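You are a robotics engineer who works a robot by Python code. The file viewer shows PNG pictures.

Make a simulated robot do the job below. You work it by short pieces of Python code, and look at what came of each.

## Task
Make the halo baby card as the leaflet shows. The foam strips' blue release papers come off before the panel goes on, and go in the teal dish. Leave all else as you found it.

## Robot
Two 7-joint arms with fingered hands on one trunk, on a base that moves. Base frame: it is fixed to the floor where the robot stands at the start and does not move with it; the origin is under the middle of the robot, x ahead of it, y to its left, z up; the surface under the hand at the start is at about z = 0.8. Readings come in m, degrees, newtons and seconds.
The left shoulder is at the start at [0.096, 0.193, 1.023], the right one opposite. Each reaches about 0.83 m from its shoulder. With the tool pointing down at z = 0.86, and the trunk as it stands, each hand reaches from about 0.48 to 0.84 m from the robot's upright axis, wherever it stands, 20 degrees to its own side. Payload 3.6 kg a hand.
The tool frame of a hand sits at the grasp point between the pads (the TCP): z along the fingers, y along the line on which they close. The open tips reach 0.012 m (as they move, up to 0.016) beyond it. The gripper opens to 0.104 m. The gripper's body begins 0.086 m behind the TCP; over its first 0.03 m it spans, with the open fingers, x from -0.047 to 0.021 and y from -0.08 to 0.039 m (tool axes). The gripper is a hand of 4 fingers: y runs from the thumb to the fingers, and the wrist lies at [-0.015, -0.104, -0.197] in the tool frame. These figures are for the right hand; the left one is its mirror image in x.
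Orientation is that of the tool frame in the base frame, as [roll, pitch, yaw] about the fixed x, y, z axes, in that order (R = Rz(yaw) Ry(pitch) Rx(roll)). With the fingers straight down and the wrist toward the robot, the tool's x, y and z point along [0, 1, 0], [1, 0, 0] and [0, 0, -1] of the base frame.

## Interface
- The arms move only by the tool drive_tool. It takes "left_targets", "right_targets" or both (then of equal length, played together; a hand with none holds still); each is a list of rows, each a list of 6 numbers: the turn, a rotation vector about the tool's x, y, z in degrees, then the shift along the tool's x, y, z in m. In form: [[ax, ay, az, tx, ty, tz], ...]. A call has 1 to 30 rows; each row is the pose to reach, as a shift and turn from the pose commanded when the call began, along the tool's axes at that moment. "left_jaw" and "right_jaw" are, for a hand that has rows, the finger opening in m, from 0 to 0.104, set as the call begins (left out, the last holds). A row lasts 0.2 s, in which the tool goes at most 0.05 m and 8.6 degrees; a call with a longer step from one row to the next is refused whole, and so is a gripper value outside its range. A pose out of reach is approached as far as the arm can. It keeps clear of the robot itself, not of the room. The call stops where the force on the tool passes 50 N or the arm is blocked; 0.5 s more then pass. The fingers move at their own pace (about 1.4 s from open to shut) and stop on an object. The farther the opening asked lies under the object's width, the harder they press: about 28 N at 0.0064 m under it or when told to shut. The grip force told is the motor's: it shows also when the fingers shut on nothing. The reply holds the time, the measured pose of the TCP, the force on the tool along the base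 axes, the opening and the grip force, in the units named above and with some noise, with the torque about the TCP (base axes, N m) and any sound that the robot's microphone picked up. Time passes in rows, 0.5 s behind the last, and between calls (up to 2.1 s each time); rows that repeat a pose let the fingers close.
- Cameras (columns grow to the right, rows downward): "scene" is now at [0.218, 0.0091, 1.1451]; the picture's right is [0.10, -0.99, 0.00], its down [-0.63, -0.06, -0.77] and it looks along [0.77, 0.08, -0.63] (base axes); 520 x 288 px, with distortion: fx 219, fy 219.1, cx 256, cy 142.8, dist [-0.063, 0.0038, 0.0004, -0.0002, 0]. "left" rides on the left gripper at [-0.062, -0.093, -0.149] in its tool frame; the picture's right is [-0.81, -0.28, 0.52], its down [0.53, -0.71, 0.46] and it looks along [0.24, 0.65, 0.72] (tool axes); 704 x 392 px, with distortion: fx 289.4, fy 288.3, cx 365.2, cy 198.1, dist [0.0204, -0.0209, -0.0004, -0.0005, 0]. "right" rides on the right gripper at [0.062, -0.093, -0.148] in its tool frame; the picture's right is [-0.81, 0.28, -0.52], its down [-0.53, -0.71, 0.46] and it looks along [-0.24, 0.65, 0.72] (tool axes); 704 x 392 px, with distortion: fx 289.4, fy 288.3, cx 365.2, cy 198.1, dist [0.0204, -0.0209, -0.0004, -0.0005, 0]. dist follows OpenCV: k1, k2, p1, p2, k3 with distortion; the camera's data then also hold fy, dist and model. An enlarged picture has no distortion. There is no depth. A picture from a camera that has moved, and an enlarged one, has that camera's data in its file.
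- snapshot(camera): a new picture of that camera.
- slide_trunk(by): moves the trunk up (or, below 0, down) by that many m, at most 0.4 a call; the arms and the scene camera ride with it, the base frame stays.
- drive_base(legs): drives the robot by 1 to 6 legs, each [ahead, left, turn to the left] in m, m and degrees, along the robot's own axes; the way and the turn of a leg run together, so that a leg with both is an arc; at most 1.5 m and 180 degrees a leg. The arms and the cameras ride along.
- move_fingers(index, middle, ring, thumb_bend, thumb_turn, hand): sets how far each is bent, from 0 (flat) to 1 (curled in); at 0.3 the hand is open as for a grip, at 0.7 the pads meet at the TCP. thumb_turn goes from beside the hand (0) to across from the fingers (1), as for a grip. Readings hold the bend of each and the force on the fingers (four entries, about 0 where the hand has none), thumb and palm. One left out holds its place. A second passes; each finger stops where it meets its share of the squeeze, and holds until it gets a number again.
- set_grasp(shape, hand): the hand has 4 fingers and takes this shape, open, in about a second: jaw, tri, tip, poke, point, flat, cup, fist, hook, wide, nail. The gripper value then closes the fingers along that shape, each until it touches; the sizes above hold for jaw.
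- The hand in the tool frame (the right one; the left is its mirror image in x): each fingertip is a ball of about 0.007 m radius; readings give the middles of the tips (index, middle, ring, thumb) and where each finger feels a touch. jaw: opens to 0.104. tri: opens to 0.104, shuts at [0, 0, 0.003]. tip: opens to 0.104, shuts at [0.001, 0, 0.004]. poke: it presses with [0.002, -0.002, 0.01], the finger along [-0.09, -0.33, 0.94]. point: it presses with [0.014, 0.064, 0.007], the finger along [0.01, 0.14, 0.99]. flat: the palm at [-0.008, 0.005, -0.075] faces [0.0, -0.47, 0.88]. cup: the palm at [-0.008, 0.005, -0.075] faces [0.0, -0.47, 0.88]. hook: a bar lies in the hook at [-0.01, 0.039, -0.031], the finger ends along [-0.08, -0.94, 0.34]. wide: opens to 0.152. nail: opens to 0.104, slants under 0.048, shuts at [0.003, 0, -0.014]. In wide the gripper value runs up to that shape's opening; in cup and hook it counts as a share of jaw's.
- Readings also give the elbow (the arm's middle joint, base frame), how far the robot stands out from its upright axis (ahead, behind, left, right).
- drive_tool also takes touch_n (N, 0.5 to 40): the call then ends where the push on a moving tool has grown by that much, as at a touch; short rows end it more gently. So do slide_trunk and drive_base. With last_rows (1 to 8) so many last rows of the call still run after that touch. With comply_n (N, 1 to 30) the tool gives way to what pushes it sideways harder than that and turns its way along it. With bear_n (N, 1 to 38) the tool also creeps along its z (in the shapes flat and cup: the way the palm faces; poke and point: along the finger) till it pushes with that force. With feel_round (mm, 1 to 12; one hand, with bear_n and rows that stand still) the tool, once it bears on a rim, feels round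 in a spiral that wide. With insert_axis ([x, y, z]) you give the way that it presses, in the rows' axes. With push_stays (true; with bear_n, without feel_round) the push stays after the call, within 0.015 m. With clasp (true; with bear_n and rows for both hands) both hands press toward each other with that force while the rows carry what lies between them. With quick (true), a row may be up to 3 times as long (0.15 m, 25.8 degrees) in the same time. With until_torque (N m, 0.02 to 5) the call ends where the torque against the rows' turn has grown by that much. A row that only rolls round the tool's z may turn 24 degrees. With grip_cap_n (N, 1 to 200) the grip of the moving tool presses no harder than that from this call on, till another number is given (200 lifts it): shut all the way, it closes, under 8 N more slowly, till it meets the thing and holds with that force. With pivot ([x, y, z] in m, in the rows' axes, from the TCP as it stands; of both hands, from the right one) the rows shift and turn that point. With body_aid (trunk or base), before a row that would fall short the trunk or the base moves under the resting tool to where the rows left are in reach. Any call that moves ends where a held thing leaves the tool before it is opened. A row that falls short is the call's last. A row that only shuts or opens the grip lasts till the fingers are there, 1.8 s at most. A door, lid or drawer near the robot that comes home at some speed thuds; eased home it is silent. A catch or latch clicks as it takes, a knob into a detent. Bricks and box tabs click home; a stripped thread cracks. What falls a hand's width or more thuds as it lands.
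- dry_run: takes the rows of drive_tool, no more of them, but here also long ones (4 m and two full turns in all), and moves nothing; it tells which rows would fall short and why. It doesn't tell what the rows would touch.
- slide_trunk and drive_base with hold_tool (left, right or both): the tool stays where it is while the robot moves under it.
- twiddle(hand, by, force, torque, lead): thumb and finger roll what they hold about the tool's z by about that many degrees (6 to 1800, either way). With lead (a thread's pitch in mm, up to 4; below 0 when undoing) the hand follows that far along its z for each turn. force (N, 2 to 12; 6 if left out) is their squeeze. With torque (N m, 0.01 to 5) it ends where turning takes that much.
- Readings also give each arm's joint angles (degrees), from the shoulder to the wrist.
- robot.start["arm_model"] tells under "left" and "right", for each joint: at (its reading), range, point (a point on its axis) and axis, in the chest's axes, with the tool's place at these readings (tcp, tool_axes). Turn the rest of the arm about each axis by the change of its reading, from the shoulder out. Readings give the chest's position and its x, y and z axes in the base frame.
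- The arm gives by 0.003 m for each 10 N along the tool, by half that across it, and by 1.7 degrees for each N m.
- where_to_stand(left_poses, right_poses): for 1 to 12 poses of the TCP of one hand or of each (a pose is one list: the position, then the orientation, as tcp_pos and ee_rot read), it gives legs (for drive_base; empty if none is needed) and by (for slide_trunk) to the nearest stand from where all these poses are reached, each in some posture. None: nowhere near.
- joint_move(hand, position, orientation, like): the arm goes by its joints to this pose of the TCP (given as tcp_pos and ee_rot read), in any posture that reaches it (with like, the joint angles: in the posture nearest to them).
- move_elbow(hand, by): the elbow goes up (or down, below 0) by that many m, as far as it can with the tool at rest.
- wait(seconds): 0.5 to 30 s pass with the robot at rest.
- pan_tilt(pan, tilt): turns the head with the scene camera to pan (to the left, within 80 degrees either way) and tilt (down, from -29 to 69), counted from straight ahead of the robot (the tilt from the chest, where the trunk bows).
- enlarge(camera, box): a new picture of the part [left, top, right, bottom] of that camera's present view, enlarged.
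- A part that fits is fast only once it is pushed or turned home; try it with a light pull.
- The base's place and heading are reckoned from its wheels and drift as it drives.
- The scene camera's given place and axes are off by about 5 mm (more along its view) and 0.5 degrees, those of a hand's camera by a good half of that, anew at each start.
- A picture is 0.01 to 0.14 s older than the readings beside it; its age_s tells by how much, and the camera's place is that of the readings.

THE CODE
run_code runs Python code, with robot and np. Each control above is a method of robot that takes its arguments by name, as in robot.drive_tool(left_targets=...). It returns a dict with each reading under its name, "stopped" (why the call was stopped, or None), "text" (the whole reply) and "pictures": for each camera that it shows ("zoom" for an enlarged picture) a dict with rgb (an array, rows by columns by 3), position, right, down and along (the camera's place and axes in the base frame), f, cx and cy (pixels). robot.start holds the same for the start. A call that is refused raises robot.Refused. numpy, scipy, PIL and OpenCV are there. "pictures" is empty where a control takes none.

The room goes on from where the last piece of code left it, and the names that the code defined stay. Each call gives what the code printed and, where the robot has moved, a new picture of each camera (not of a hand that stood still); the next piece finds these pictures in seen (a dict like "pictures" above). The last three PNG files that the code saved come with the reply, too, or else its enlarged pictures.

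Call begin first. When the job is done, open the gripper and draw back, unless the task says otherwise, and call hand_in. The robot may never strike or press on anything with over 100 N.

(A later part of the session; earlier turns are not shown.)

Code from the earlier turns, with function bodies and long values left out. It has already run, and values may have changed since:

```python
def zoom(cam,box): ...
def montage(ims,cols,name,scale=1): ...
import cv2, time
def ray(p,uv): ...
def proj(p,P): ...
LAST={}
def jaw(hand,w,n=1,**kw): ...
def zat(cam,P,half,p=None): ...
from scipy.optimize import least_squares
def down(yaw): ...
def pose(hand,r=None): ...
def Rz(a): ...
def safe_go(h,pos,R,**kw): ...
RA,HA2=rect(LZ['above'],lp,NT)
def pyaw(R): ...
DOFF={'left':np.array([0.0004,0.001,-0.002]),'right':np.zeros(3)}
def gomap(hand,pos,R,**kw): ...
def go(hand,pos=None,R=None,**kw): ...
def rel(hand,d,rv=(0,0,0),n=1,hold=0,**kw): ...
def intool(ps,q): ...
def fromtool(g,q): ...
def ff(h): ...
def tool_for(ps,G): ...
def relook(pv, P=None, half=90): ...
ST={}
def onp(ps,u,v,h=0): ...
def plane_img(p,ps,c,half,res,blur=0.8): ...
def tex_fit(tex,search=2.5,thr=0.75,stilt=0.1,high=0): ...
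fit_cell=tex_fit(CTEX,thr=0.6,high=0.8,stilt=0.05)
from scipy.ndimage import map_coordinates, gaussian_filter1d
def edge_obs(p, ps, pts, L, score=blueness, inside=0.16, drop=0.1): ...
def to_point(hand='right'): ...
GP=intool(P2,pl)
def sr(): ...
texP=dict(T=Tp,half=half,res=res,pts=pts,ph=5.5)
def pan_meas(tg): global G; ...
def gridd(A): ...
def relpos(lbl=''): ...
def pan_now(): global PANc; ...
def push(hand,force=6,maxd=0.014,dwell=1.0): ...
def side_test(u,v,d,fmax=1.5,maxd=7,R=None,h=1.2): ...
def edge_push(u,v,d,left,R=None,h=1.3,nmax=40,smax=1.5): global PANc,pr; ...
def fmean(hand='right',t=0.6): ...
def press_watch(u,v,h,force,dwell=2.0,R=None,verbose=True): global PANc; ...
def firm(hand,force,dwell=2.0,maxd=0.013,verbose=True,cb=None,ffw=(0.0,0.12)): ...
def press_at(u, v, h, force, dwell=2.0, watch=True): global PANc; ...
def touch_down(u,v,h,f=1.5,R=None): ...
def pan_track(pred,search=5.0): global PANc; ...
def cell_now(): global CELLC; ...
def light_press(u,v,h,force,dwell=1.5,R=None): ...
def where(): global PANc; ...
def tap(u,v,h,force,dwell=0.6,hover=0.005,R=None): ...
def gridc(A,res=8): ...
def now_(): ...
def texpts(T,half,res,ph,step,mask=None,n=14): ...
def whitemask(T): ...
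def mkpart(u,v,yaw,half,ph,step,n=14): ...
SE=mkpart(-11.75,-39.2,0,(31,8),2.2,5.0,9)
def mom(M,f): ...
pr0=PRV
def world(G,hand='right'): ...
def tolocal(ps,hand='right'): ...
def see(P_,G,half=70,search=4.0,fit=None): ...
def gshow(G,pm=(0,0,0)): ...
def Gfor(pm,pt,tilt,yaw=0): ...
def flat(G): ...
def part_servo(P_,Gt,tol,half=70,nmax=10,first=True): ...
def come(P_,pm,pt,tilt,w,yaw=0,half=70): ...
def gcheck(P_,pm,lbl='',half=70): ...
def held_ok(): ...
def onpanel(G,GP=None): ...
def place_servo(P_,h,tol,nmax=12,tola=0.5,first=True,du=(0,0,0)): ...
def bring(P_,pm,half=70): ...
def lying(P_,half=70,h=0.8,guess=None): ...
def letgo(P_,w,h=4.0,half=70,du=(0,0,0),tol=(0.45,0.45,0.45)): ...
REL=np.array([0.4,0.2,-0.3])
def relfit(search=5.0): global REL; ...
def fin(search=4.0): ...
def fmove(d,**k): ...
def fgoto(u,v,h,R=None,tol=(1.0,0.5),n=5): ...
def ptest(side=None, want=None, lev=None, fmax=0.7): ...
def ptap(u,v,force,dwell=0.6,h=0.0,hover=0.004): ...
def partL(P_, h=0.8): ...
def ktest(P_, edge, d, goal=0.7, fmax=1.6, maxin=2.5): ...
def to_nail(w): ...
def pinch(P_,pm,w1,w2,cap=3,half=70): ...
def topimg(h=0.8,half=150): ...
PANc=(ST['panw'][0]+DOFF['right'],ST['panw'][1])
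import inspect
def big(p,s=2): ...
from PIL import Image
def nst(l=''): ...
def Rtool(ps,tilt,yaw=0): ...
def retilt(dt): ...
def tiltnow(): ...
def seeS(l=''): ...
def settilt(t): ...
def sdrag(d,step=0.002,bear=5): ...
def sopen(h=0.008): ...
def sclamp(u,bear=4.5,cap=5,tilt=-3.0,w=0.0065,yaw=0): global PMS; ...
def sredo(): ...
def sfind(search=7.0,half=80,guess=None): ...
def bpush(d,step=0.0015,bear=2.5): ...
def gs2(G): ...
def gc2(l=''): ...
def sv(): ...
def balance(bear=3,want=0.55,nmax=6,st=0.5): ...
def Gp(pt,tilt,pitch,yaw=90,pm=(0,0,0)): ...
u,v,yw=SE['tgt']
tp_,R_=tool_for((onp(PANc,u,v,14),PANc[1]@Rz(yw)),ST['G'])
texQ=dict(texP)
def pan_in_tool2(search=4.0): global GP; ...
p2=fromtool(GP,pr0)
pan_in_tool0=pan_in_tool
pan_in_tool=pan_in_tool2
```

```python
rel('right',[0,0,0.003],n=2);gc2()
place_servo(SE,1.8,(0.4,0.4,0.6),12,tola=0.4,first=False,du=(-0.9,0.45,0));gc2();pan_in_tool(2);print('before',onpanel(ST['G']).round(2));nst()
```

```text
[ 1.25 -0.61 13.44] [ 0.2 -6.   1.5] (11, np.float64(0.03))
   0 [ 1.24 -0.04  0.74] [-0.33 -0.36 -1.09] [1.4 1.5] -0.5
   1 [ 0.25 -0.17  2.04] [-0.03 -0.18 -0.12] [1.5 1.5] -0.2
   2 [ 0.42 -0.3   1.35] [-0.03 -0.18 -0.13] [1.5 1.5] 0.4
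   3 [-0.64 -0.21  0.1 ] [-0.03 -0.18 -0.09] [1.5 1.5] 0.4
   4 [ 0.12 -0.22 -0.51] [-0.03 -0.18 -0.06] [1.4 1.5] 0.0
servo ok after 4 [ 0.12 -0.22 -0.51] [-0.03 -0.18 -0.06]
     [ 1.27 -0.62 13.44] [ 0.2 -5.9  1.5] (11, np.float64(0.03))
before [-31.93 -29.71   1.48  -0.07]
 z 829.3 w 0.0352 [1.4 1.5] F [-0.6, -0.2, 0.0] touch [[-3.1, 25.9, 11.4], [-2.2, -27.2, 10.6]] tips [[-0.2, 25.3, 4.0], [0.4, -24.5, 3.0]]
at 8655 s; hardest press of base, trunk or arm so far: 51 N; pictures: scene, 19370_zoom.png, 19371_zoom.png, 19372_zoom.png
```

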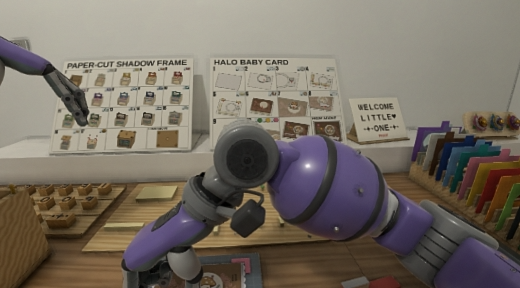

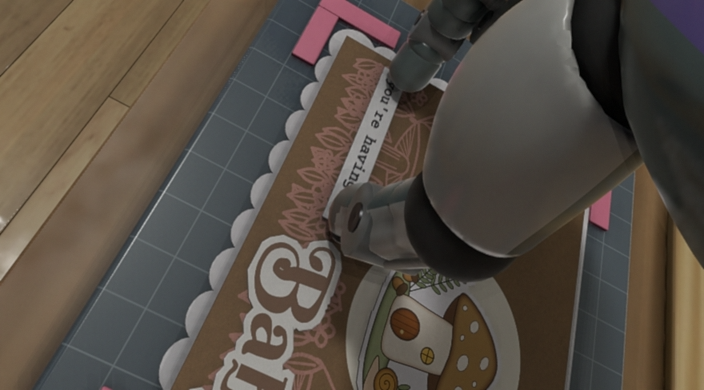

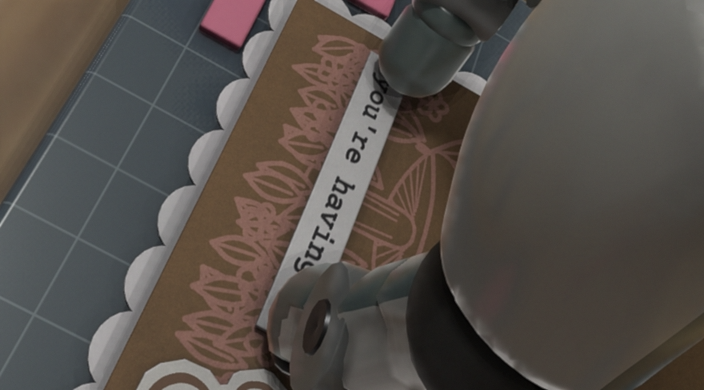

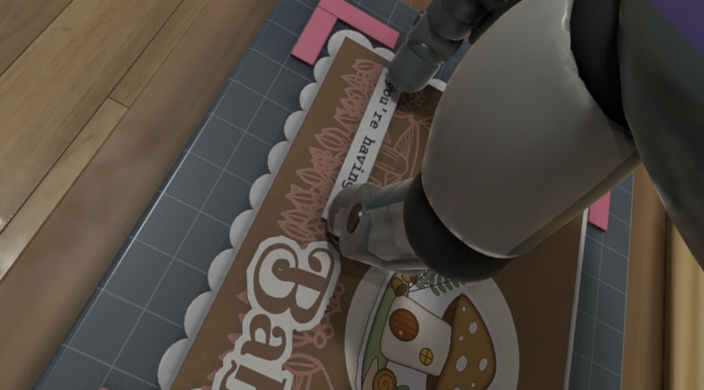

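```python
jaw('right',0.0395,5);nst();gc2();rel('right',[0,0,0.014],n=4);nst()
r=lying(SE,90)
safe_go('right',[0.385,-0.09,0.87],down(150));pan_in_tool=pan_in_tool0
print((partL(SE)-SE['tgt']).round(2),REL.round(2));Image.fromarray(topimg()).save('a0.png') if topimg() is not None else None
```

```text
z 829.3 w 0.0395 [0. 0.] F [0.13, 0.13, -0.23] touch None tips [[-0.4, 26.8, 4.2], [-0.3, -27.9, 2.9]] 
     [ 1.66 -1.01 13.86] [ 0.7 -5.6  1.1] (12, np.float64(0.01))
 z 843.6 w 0.0395 [0.  0.1] F [0.0, -0.2, 0.9] touch None tips [[-0.4, 26.8, 4.2], [-0.3, -27.9, 2.9]] 
lies at [-31.74 -29.99   0.36] off [-0.54 -0.09  0.36] raw h 0.79 (15, np.float64(0.02))
[-0.59 -0.14  0.35] [ 0.84 -0.52  0.18]
at 8669 s; hardest press of base, trunk or arm so far: 51 N; pictures: scene, right, a0.png
```

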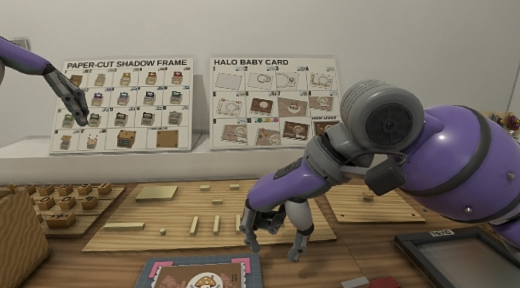

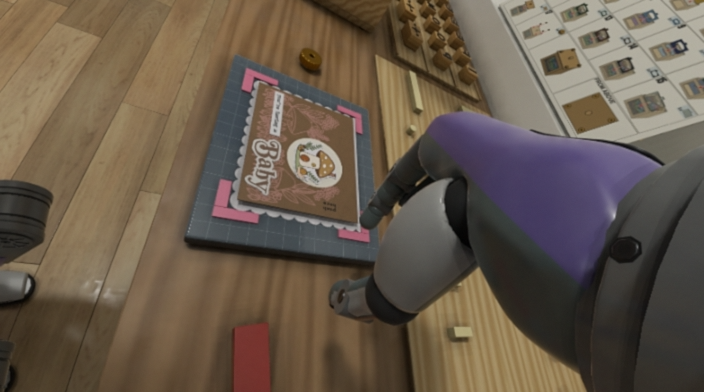

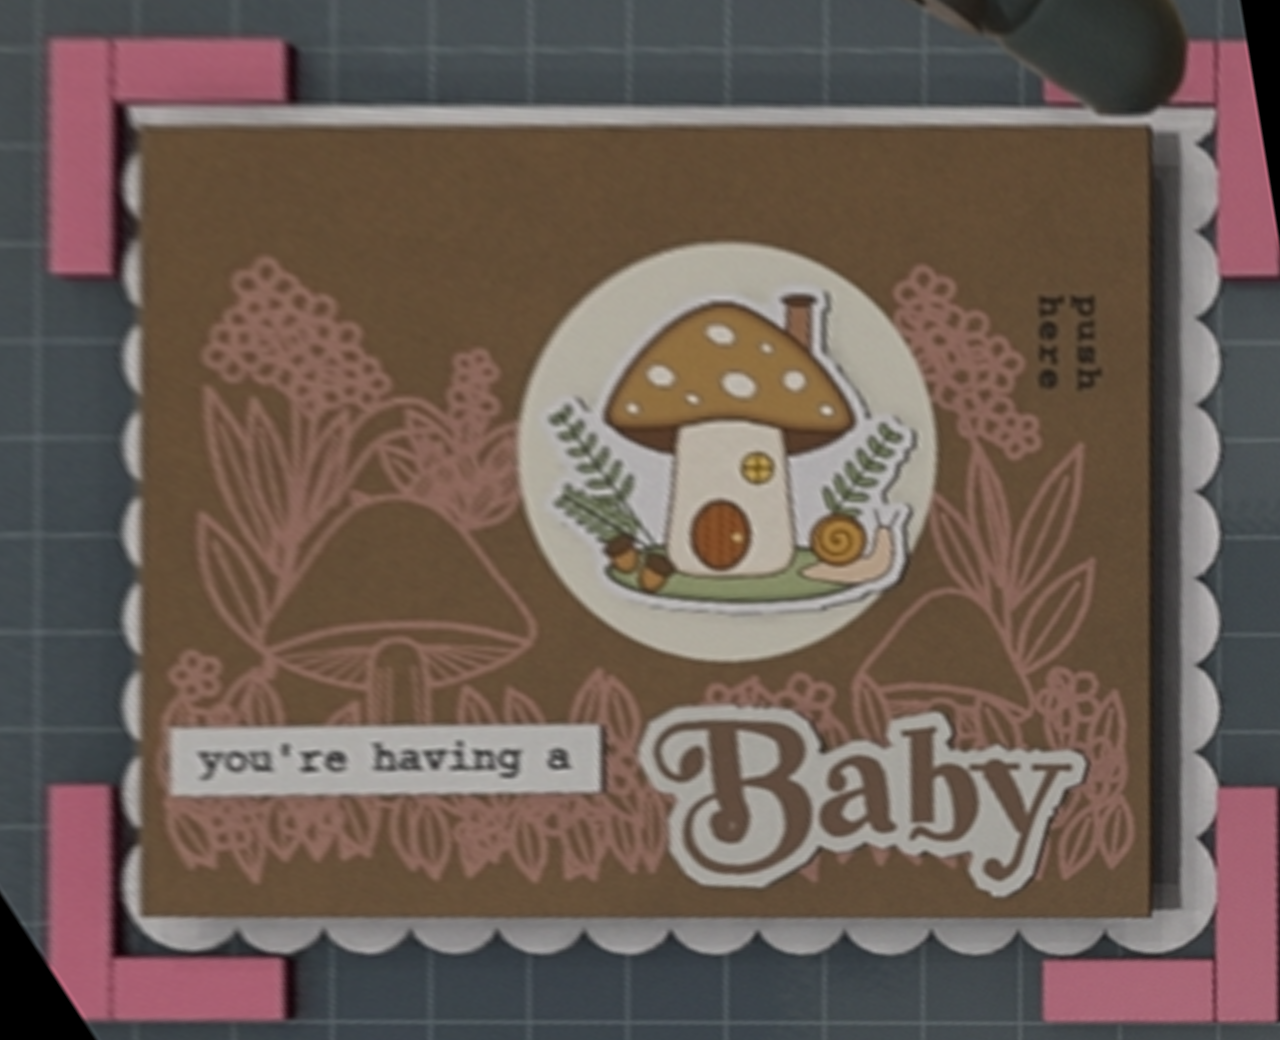

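```python
safe_go('right',[0.385,-0.07,0.87],down(155));to_point();print(fin(7.0))
for uu in (-31.7,-44,-18):
    ptap(uu,-30,7,dwell=0.8,h=0.8)
rel('right',[0,0,0.025],n=3);fin(6.0)
print((partL(SE)-SE['tgt']).round(2),REL.round(2));now_()
```

```text
[28.1846 21.8312 47.3796]
(-31.7, -30) [0.6 0.5 6.5]; (-44, -30) [-0.2 -0.8  7.5]; right t=8696.8 pos=[0.3487, -0.0243, 0.8257] rot=[179.7, 0.2, 160.1] F=[-1.3, -1.6, -0.8] w=0.0 gf=0.0 ff=[0.0, 0.1, 0.0, 0.1, 0.1, 0.0]
   err [ 0.0026 -0.0023 -0.0015]
(-18, -30) [-0.3 -0.6  6.8]; [-0.58 -0.13  0.36] [ 0.74 -0.52  0.19]
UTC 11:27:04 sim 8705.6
at 8707 s; hardest press of base, trunk or arm so far: 51 N; pictures: scene, right, 19391_zoom.png, 19416_zoom.png, 19417_zoom.png
```

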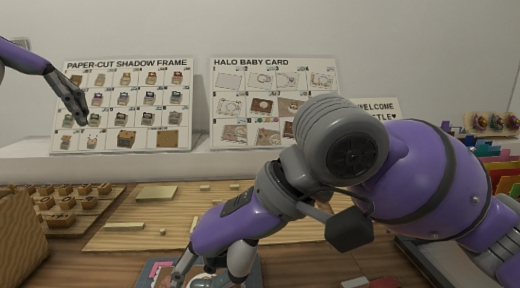

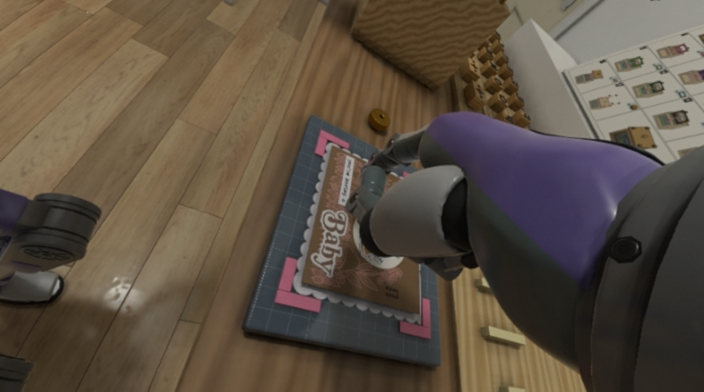

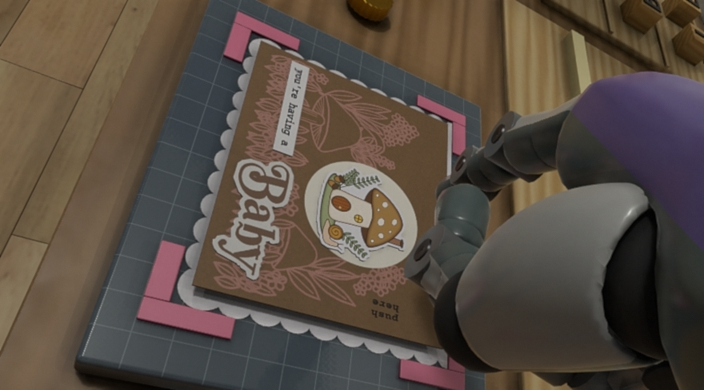

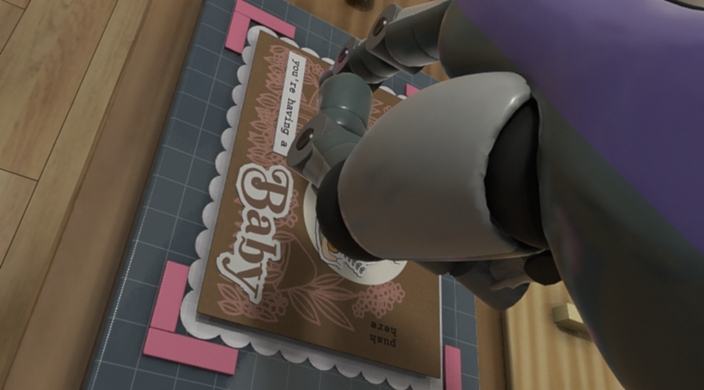

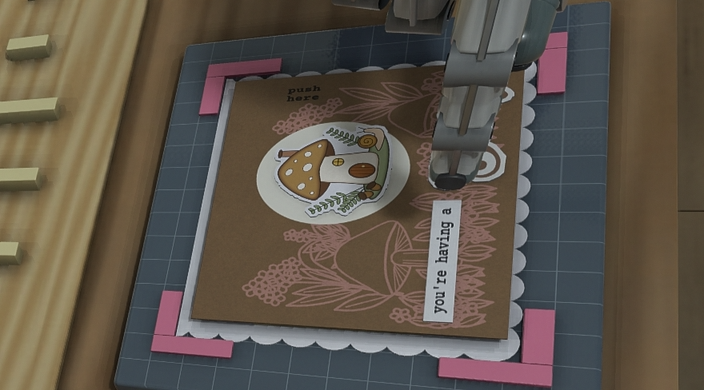

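```python
print(ktest(SE,np.array([12,-4.2]),(0,1),goal=0.7,fmax=1.3,maxin=2.0));now_()
```

```text
Traceback (most recent call last):
  File "code367", line 14, in ktest
    t=fgoto(p[0],p[1],1.2,tol=(1.0,0.6));out=None;mv=0
  File "code366", line 9, in fgoto
    t=fin();e=np.array([u,v,h])-t
  File "code366", line 3, in fin
    pan_in_tool(search);a=ST['panw'];c,Rq=pose('right');return a[1].T@(c+Rq@POKE-a[0])*1000
    ~~~~~~~~~~~^^^^^^^^
  File "code362", line 7, in pan_in_tool
    if n<6: raise RuntimeError('panel lost')
            ^^^^^^^^^^^^^^^^^^^^^^^^^^^^^^^^
RuntimeError: panel lost
at 8716 s; hardest press of base, trunk or arm so far: 51 N; pictures: scene, right, 19421_zoom.png, 19423_zoom.png, 19425_zoom.png
```

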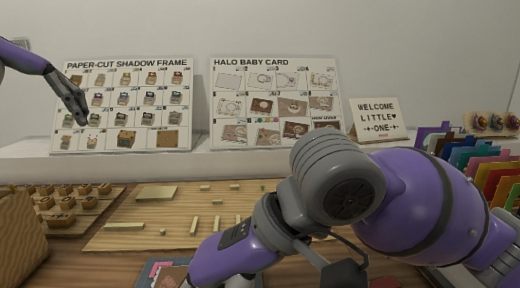

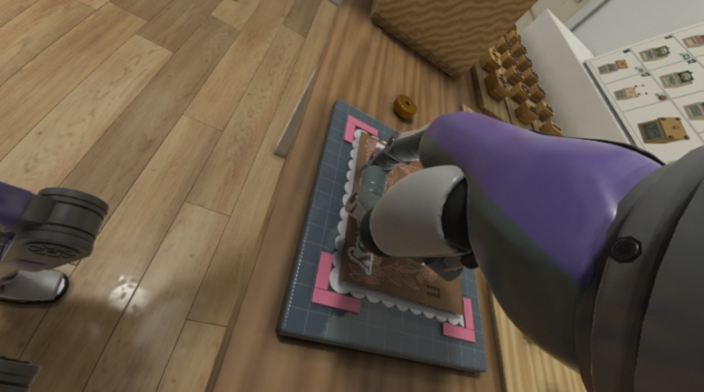

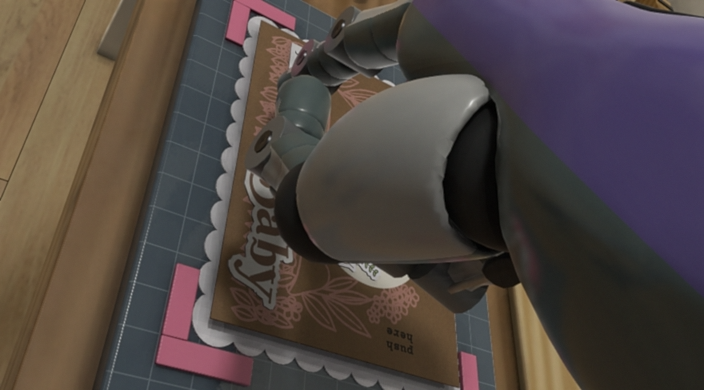

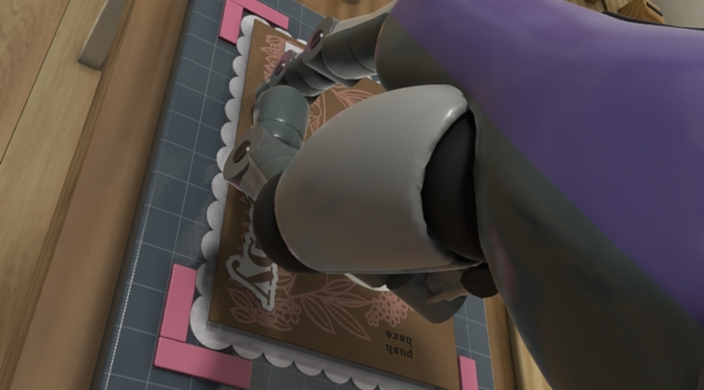

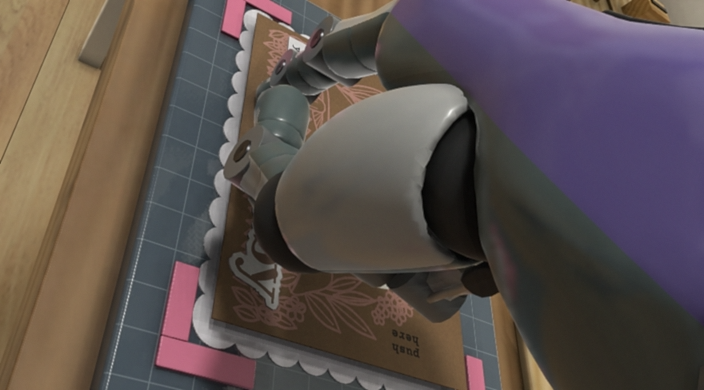

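```python
rel('right',[0,0,0.02],n=3)
extra_pts=[(-50,-42),(-42,-42),(-33,-42),(-20,-42),(56,-22),(48,-20),(33,-21),(46,-8),(47,8),(43,10),(36,23),(47,22),(57,-40),(-48,-18),(-30,-18)]
texP['pts']=list(map(tuple,texP['pts']))
texP['pts']=[p for p in texP['pts'] if not(p[1]==-28 and p[0]<50) and not (p[1]==-40 and -5<p[0]<50)]+extra_pts
texP['ph']=4.6;print(len(texP['pts']),fin(6.0),ST['np'])
print(ktest(SE,np.array([12,-4.2]),(0,1),goal=0.7,fmax=1.3,maxin=2.0));now_()
```

```text
38 [-19.6959 -41.625   21.3001] (20, np.float64(0.08))
     [-19.1 -42.2   1.5] 0.4 0 0.0
     [-19.1 -41.    2.3] 0.0 0 0.0
     [-20.1 -41.    2.3] 0.0 0 0.0
     [-20.2 -41.    1.3] 0.2 0 0.0
     [-20.1 -40.2   0.8] 0.9 -0.01 0.06
     [-19.1 -40.4   0.8] 0.5 -0.01 0.05
     [-18.9 -40.    0.6] 1.3 -0.01 0.07
     [-20.5 -39.5   1.2] 0.8 -0.01 0.32
     [-20.2 -38.6   1.1] 0.2 0.01 0.37
     [-20.2 -38.6   1.2] 0.2 0.01 0.39
     [-20.2 -38.    0.8] 1.5 0.01 0.66
part holds [-0.62 -0.16  0.35] panel [0.75 0.14 0.09]
True
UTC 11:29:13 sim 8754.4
at 8756 s; hardest press of base, trunk or arm so far: 51 N; pictures: scene, right, 19462_zoom.png, 19465_zoom.png, 19466_zoom.png
```

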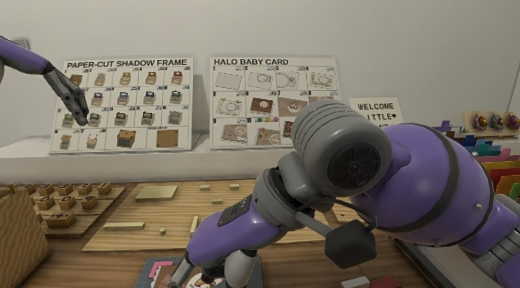

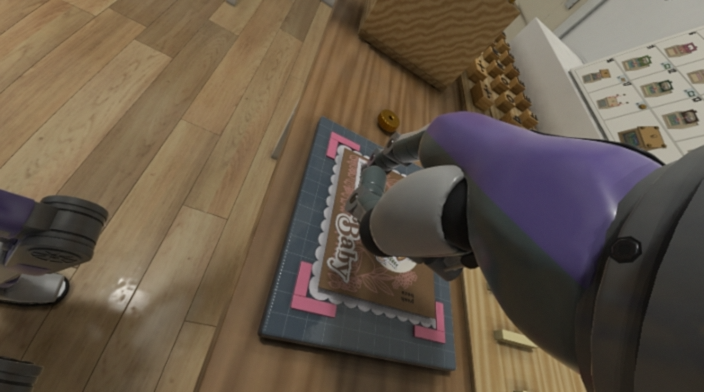

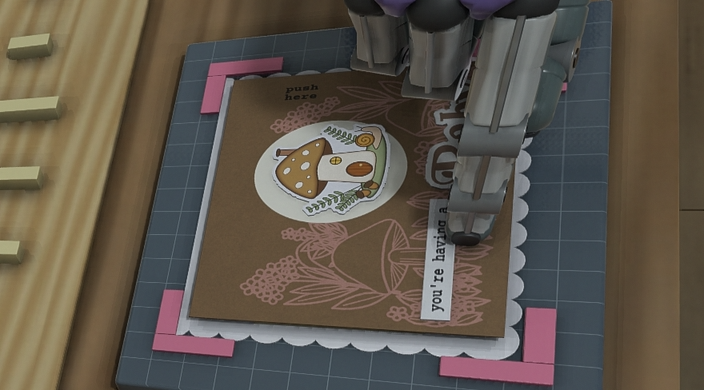

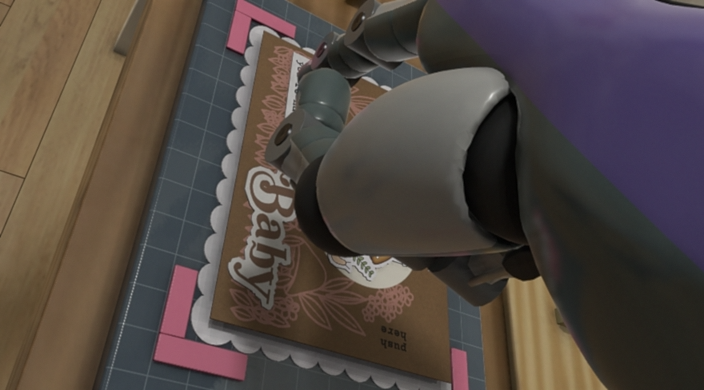

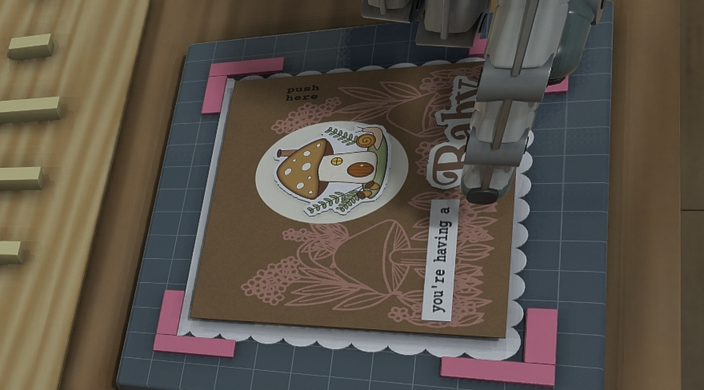

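```python
def ktest2(P_,edge,d,fmax=1.5,maxin=1.5,pmax=1.6,start=5.8,reach=3.8):
    d=np.array(d,float);nrm=np.array([-d[1],d[0]]);a0=partL(P_).copy();r0=REL.copy();E=a0[:2]+edge;p=E-d*start
    t=fgoto(p[0],p[1],1.6,tol=(0.8,0.6));out=None;mv=0
    for i in range(22):
        f=ff('right')[0];gap=(E-t[:2])@d-reach
        if gap<1.5:
            try: a=partL(P_);mv=(a-a0)[:2]@d
            except RuntimeError: print('hidden')
        pm=(REL-r0)[:2]@d;print('    ',t.round(1),f,'gap',round(gap,1),round(mv,2),round(pm,2),LAST.get('right_touch',[None])[0])
        if mv>0.45: out=False;break
        if pm>pmax or gap<-maxin or (f>fmax and gap<0): out=True;break
        dz=-0.5 if (f<0.15 and t[2]>1.1) else 0.5 if f>0.7 and gap>0.5 else 0
        fmove(np.r_[d*(0.6 if (f>=0.15 or t[2]<=1.3) else 0)+nrm*((p-t[:2])@nrm)*0.4,dz],n=1,hold=1);t=fin()
    fmove(np.r_[-d*1,2],n=2);rel('right',[0,0,0.025],n=3);fin(6.0)
    print('part holds' if out else 'part loose' if out is False else '?',(partL(P_)-P_['tgt']).round(2),'panel',REL.round(2));return out
print(ktest2(SE,np.array([14,4.2]),(0,-1)));now_()
```

```text
[-17.6 -19.5   1.2] 0.9 gap 2.6 0 0.0 [0.0145, 0.0631, 0.0058]
     [-17.8 -20.5   1.1] 0.3 gap 1.6 0 0.0 [0.0133, 0.0617, 0.0058]
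     [-17.8 -20.5   1.1] 0.3 gap 1.6 0 0.0 [0.0139, 0.0631, 0.0059]
     [-18.  -21.4   1.2] 0.3 gap 0.6 0.0 -0.04 None
     [-18.1 -22.4   1.2] 0.2 gap -0.3 0.0 -0.03 None
     [-18.1 -23.3   1.3] 0.1 gap -1.2 -0.01 0.0 None
     [-18.1 -23.2   1.3] 0.1 gap -1.1 -0.0 0.01 None
     [-18.1 -23.2   1.3] 0.2 gap -1.1 -0.0 0.03 None
     [-18.1 -23.1   1.3] 0.2 gap -1.1 -0.0 0.04 None
     [-18.1 -23.5   1.4] 0.2 gap -1.4 0.0 0.56 None
     [-17.4 -23.8   1.2] 0.6 gap -1.8 -0.01 0.78 [0.0148, 0.0624, 0.0057]
part holds [-0.62 -0.16  0.34] panel [ 0.84 -0.91  0.3 ]
True
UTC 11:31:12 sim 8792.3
at 8794 s; hardest press of base, trunk or arm so far: 51 N; pictures: scene, right, 19502_zoom.png, 19505_zoom.png, 19506_zoom.png
```

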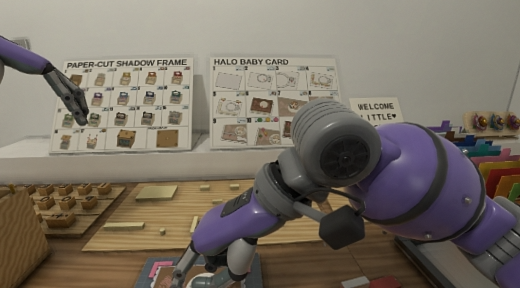

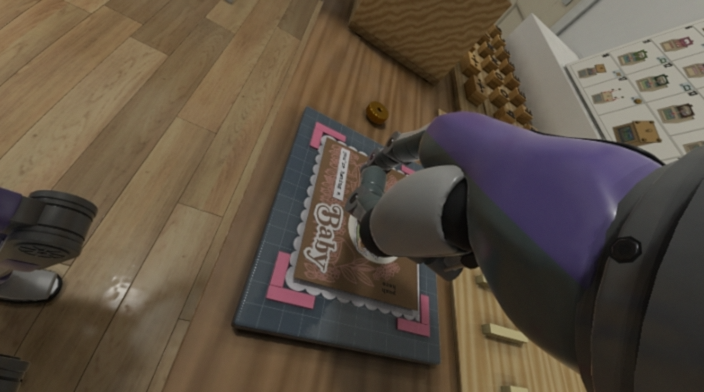

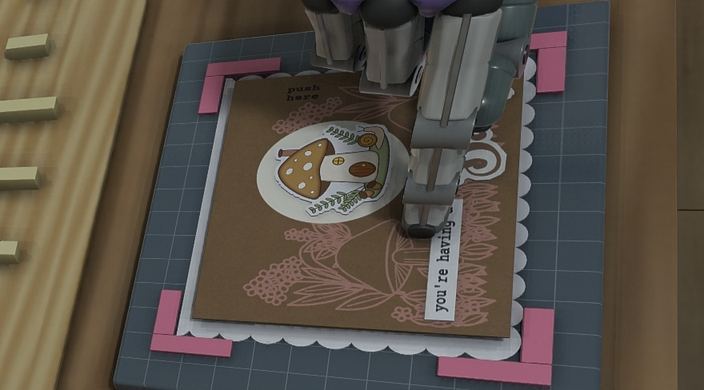

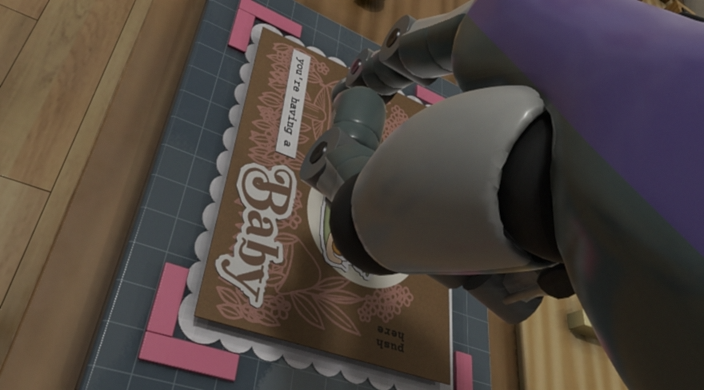

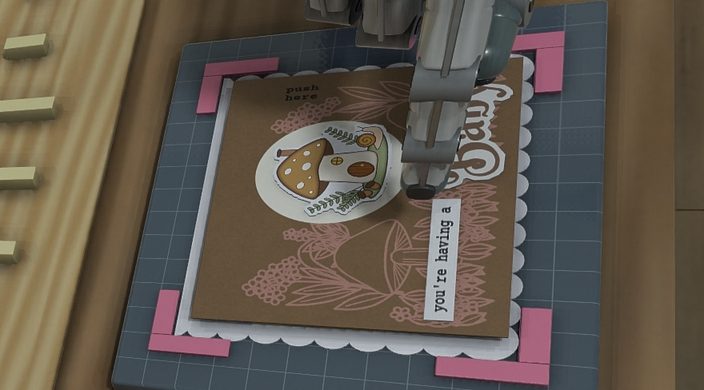

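```python
safe_go('right',[0.42,-0.10,0.875],down(140));to_nail(0.022)
safe_go('right',[0.635,-0.175,0.865],down(83))
DG={'green':np.array([0.657,-0.142,0.8155]),'pink':np.array([0.651,-0.187,0.8155]),'yellow':np.array([0.645,-0.232,0.8155])}
Gd=tolocal((DG['green'],Rz(-97)));pred=fromtool(Gd,pr0);v_=relook(pr0,pred[0],25)
montage([v_,zat('left',DG['green'],10),zat('scene',DG['green'],8),zoom('scene',[212,112,292,152])],2,'a0.png')
Image.fromarray(np.asarray(RA)).save('a1.png')
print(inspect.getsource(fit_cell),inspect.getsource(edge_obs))
```

```text
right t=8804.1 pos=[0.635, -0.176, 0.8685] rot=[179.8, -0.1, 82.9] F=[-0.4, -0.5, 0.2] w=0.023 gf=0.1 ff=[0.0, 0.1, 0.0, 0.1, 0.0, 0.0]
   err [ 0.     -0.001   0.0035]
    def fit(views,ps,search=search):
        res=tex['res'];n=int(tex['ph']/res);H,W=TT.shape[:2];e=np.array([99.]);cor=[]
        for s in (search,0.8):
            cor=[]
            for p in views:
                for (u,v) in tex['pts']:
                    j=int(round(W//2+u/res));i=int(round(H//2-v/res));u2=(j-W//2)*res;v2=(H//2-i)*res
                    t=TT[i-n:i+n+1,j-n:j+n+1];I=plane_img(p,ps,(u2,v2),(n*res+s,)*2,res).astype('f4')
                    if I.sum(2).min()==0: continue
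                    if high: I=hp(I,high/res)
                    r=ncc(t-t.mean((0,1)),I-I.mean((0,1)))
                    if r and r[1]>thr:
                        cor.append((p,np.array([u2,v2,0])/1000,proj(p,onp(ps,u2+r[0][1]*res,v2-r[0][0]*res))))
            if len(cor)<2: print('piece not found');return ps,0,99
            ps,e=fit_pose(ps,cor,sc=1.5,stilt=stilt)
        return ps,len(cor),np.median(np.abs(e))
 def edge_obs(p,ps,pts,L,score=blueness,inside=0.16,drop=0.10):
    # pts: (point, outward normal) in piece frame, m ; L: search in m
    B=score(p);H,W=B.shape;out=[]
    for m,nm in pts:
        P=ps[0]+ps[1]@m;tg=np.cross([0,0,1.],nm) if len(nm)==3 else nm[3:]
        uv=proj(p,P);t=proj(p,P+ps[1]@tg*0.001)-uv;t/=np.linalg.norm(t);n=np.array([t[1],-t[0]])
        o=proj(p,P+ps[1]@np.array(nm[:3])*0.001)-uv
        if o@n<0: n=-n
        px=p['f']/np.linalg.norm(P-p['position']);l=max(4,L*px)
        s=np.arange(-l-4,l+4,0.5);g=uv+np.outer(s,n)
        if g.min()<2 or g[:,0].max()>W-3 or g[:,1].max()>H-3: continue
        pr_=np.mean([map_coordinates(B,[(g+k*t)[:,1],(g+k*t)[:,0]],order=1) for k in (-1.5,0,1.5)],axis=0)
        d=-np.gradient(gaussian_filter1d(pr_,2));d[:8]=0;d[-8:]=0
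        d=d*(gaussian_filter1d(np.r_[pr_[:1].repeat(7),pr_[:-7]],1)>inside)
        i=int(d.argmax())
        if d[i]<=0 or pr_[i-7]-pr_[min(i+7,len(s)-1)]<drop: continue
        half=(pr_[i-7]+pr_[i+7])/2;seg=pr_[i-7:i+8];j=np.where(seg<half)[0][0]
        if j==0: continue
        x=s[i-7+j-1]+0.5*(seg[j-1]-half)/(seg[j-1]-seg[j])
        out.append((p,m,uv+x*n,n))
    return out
at 8807 s; hardest press of base, trunk or arm so far: 51 N; pictures: scene, right, a0.png, a1.png
```

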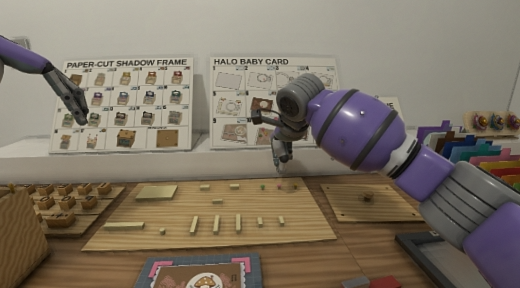

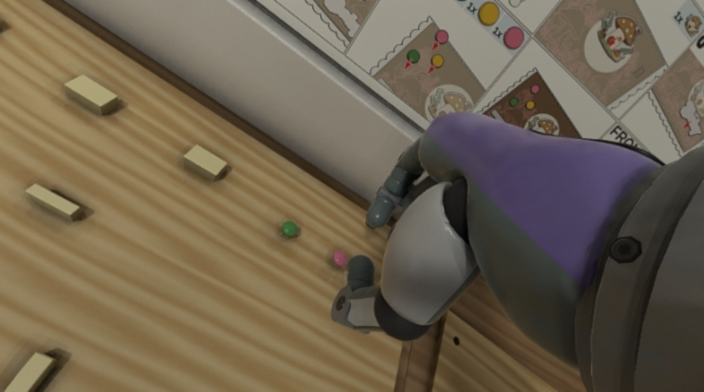

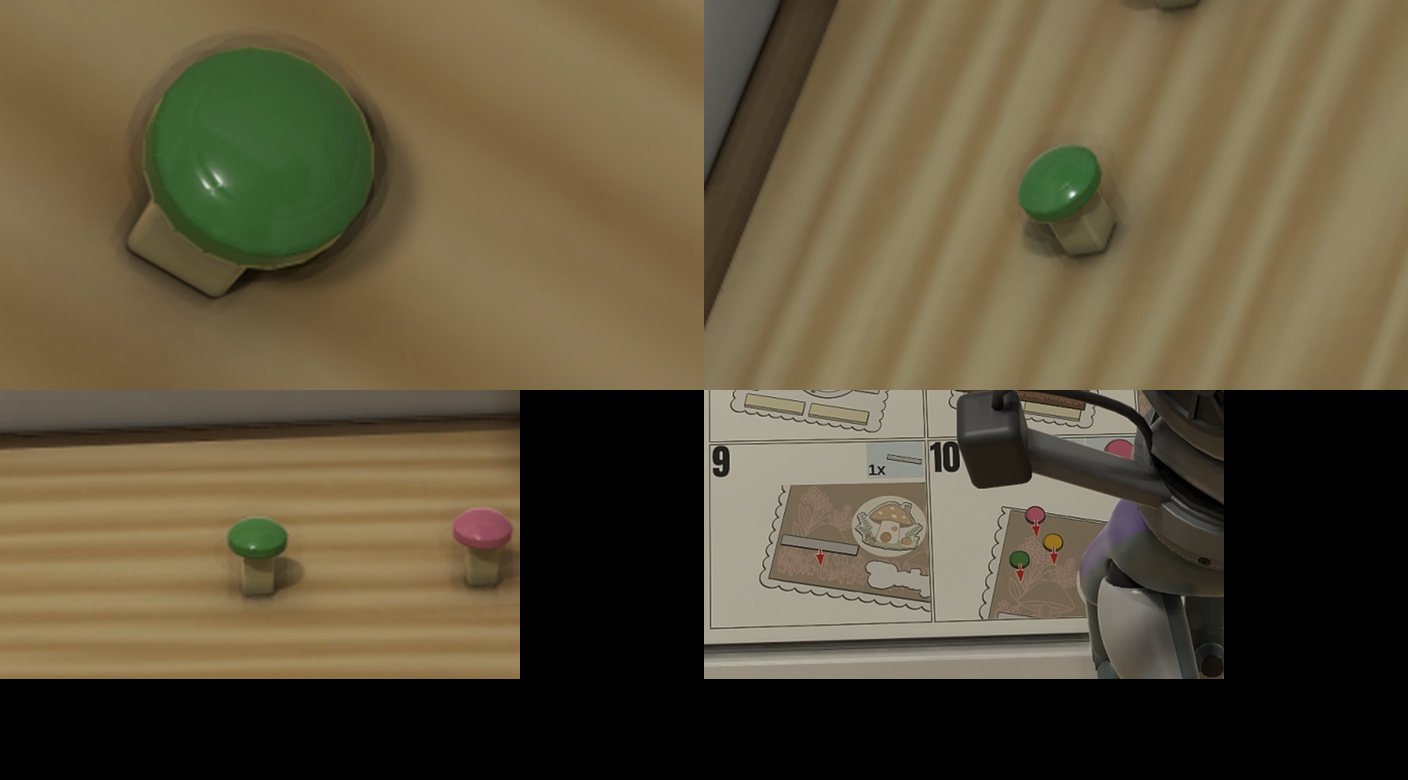

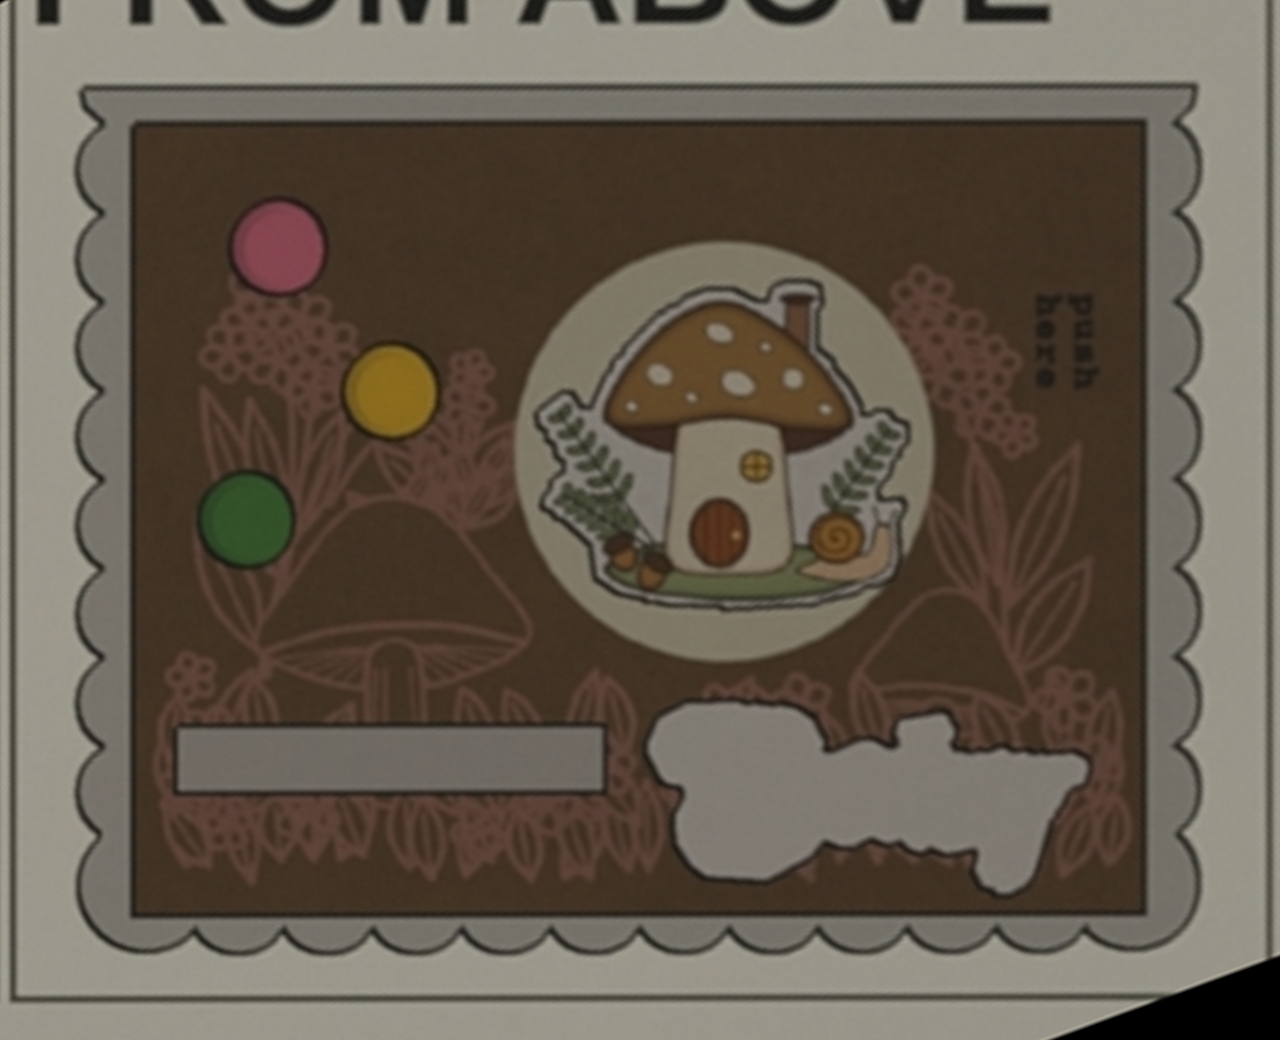

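```python
def chroma(im):
    a=cv2.GaussianBlur(np.asarray(im).astype('f4'),(0,0),0.8)+3;return a/a.sum(2,keepdims=True)
def dscore(p,col):
    c=chroma(p['rgb']);r,g,b=c[...,0],c[...,1],c[...,2]
    return {'green':g-np.maximum(r,b*1.15),'pink':np.minimum(b-g*0.93,r-g-0.03),'yellow':np.minimum((g-b)*0.5-0.115,r-b)}[col]
def dcontour(p,col,P,Rmm=6):
    S=dscore(p,col);uv=proj(p,P);px=p['f']/np.linalg.norm(P-p['position'])/1000
    th={'green':0.04,'pink':0.0,'yellow':0.0}[col]
    m=(S>th).astype('u1');m=cv2.morphologyEx(m,cv2.MORPH_OPEN,np.ones((3,3),'u1'))
    n,lab,stt,cen=cv2.connectedComponentsWithStats(m)
    sel=[k for k in range(1,n) if stt[k,4]>(1.5*px)**2 and np.linalg.norm(cen[k]-uv)<14*px]
    if not sel: return None,S
    k=max(sel,key=lambda k:stt[k,4]);m=(lab==k).astype('u1')
    cs,_=cv2.findContours(m,cv2.RETR_EXTERNAL,cv2.CHAIN_APPROX_NONE);c=max(cs,key=len)[:,0].astype(float)
    cs_=gaussian_filter1d(c,max(2,0.25*px),axis=0,mode='wrap');t=np.roll(cs_,-2,0)-np.roll(cs_,2,0);t/=np.linalg.norm(t,axis=1,keepdims=True)+1e-9
    nn=np.c_[t[:,1],-t[:,0]];nn*=np.sign(((cs_-c.mean(0))*nn).sum(1).mean())
    c=gaussian_filter1d(c,1.5,axis=0,mode='wrap')+0.5*nn
    C=chroma(p['rgb']);H,W=S.shape;o=c+nn*max(4,0.45*px);ok=(o[:,0]>1)&(o[:,0]<W-2)&(o[:,1]>1)&(o[:,1]<H-2)
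    oc=np.stack([map_coordinates(C[...,i],[o[:,1],o[:,0]],order=1,mode='nearest') for i in range(3)],1)
    ok&=(oc[:,0]-oc[:,2])>0.07
    i=np.where(ok)[0];i=i[::max(1,len(c)//90)]
    return (c[i],nn[i],c.mean(0)),S
def dres(p,obs,X,ax,sh):
    c,nn=obs[:2];r0=ray(p,c);r1=ray(p,c+np.c_[-nn[:,1],nn[:,0]]*5);N=np.cross(r0,r1);N/=np.linalg.norm(N,axis=1,keepdims=True)
    N*=np.sign(((ray(p,c+nn*5)-r0)*N).sum(1))[:,None];nz=N@ax;nx=np.sqrt(1-nz**2);R,h1,h2=sh
    sup=np.where(nz>0,h1*nz+np.sqrt((R*nx)**2+(h2*nz)**2),R*nx)
    return (N@(X-p['position']))*1000+sup
Z=np.array([0,0,1.])
vs=[v_,zat('left',DG['green'],10),zat('scene',DG['green'],8)];Ps=[pred[0],DG['green'],DG['green']];ims=[]
obs=[]
for p,P in zip(vs,Ps):
    o,S=dcontour(p,'green',P);obs.append(o);im=np.asarray(p['rgb']).copy()
    for q_ in o[0]: cv2.circle(im,tuple(int(round(x)) for x in q_),1,(255,0,0),-1)
    ims.append({'rgb':im})
def los(p,o,P): d=ray(p,o[2])[0];return np.array(p['position'])+d*((P[2]-p['position'][2])/d[2])
def f(z):
    out=[]
    for k,(p,o,P) in enumerate(zip(vs,obs,Ps)):
        X=np.r_[z[3+2*k:5+2*k]/1000,(P[2]-0.0014 if k==0 else 0.8141)];out.append(dres(p,o,X,Z if k else pred[1][:,2],z[:3])*(1 if k==0 else 0.5))
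    return np.concatenate(out)
z0=np.r_[6,1.5,1.5,np.concatenate([los(p,o,P)[:2]*1000 for p,o,P in zip(vs,obs,Ps)])]
s=least_squares(f,z0,loss='soft_l1',f_scale=0.1);print(s.x.round(2),np.std(s.fun))
montage(ims,2,'a0.png')
```

```text
[   5.76    2.      1.48  657.63  -22.65  657.16 -144.73  656.24 -141.32] 0.08824787000408144
at 8810 s; hardest press of base, trunk or arm so far: 51 N; pictures: a0.png
```

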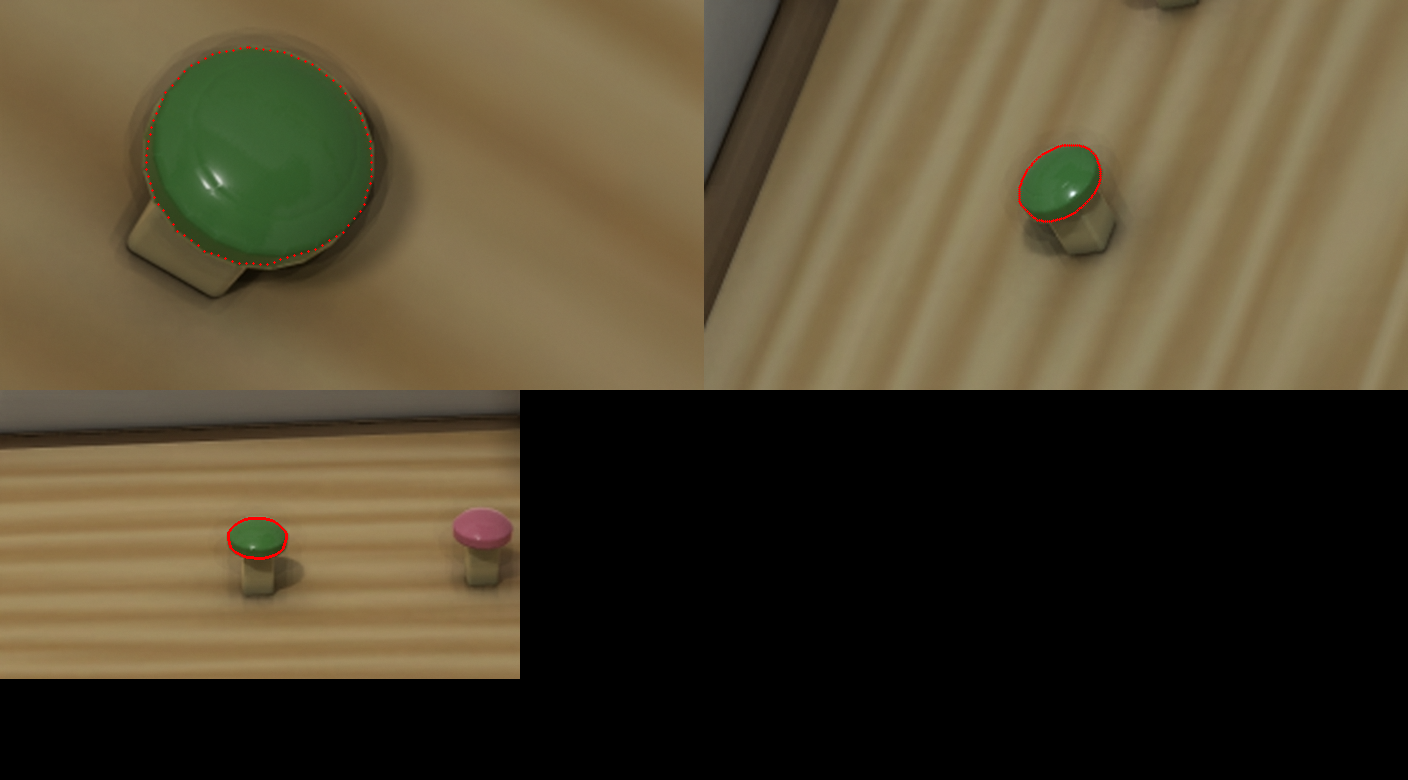

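```python
SH=(5.76,2.0,1.5)
CAMT=pr0['tcp'][1].T@(np.array(pr0['position'])-pr0['tcp'][0])
def dot_r(col,Xt,half=32):
    # the dot's bottom centre in the tool frame, at the tool z of the guess
    c0,R0=pr0['tcp'];P=c0+R0@Xt;v_=relook(pr0,P,half);ST['v']=v_;ax=R0@pose('right')[1].T@Z
    o,S=dcontour(v_,col,P)
    if o is None or len(o[0])<15: raise RuntimeError('dot lost')
    s=least_squares(lambda z:dres(v_,o,c0+R0@np.r_[z/1000,Xt[2]],ax,SH),Xt[:2]*1000,loss='soft_l1',f_scale=0.1)
    ST['n']=(len(o[0]),round(float(np.median(np.abs(s.fun))),2));ST['o']=o;return np.r_[s.x/1000,Xt[2]]
def dmark():
    im=np.asarray(ST['v']['rgb']).copy()
    for q_ in ST['o'][0]: cv2.circle(im,tuple(int(round(x)) for x in q_),1,(255,0,0),-1)
    return {'rgb':im}
def dot_w(col,P,half=32):
    c,Rq=pose('right');X=c+Rq@dot_r(col,Rq.T@(P-c),half);o=c+Rq@CAMT;return o+(X-o)*(P[2]-o[2])/(X[2]-o[2])
for k in DG: DG[k][2]=0.8141
DG['green']=dot_w('green',DG['green']);print(DG['green'],ST['n'])
RD=Rtool((None if False else DG['green'],Rz(-97.2)),-1.5)
def dgo(col,pt,**k): return go('right',DG[col]-RD@(np.array(pt)/1000),RD,**k)
jaw('right',0.020,3,grip_cap_n=3)
dgo('green',(3,-0.9,14));DG['green']=dot_w('green',DG['green']);print(DG['green'],ST['n'])
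dgo('green',(3,-0.9,2),step=0.005);DG['green']=dot_w('green',DG['green']);print(DG['green'],ST['n'],(pose('right')[1].T@(DG['green']-pose('right')[0])*1000).round(1))
montage([dmark(),zat('left',DG['green'],22),zat('scene',DG['green'],14)],2,'a0.png')
```

```text
[ 0.6565 -0.1403  0.8141] (99, 0.05)
[ 0.6572 -0.1399  0.8141] (90, 0.12)
[ 0.6574 -0.139   0.8141] (92, 0.17) [ 1.8 -0.8  0.8]
at 8819 s; hardest press of base, trunk or arm so far: 51 N; pictures: scene, right, a0.png
```

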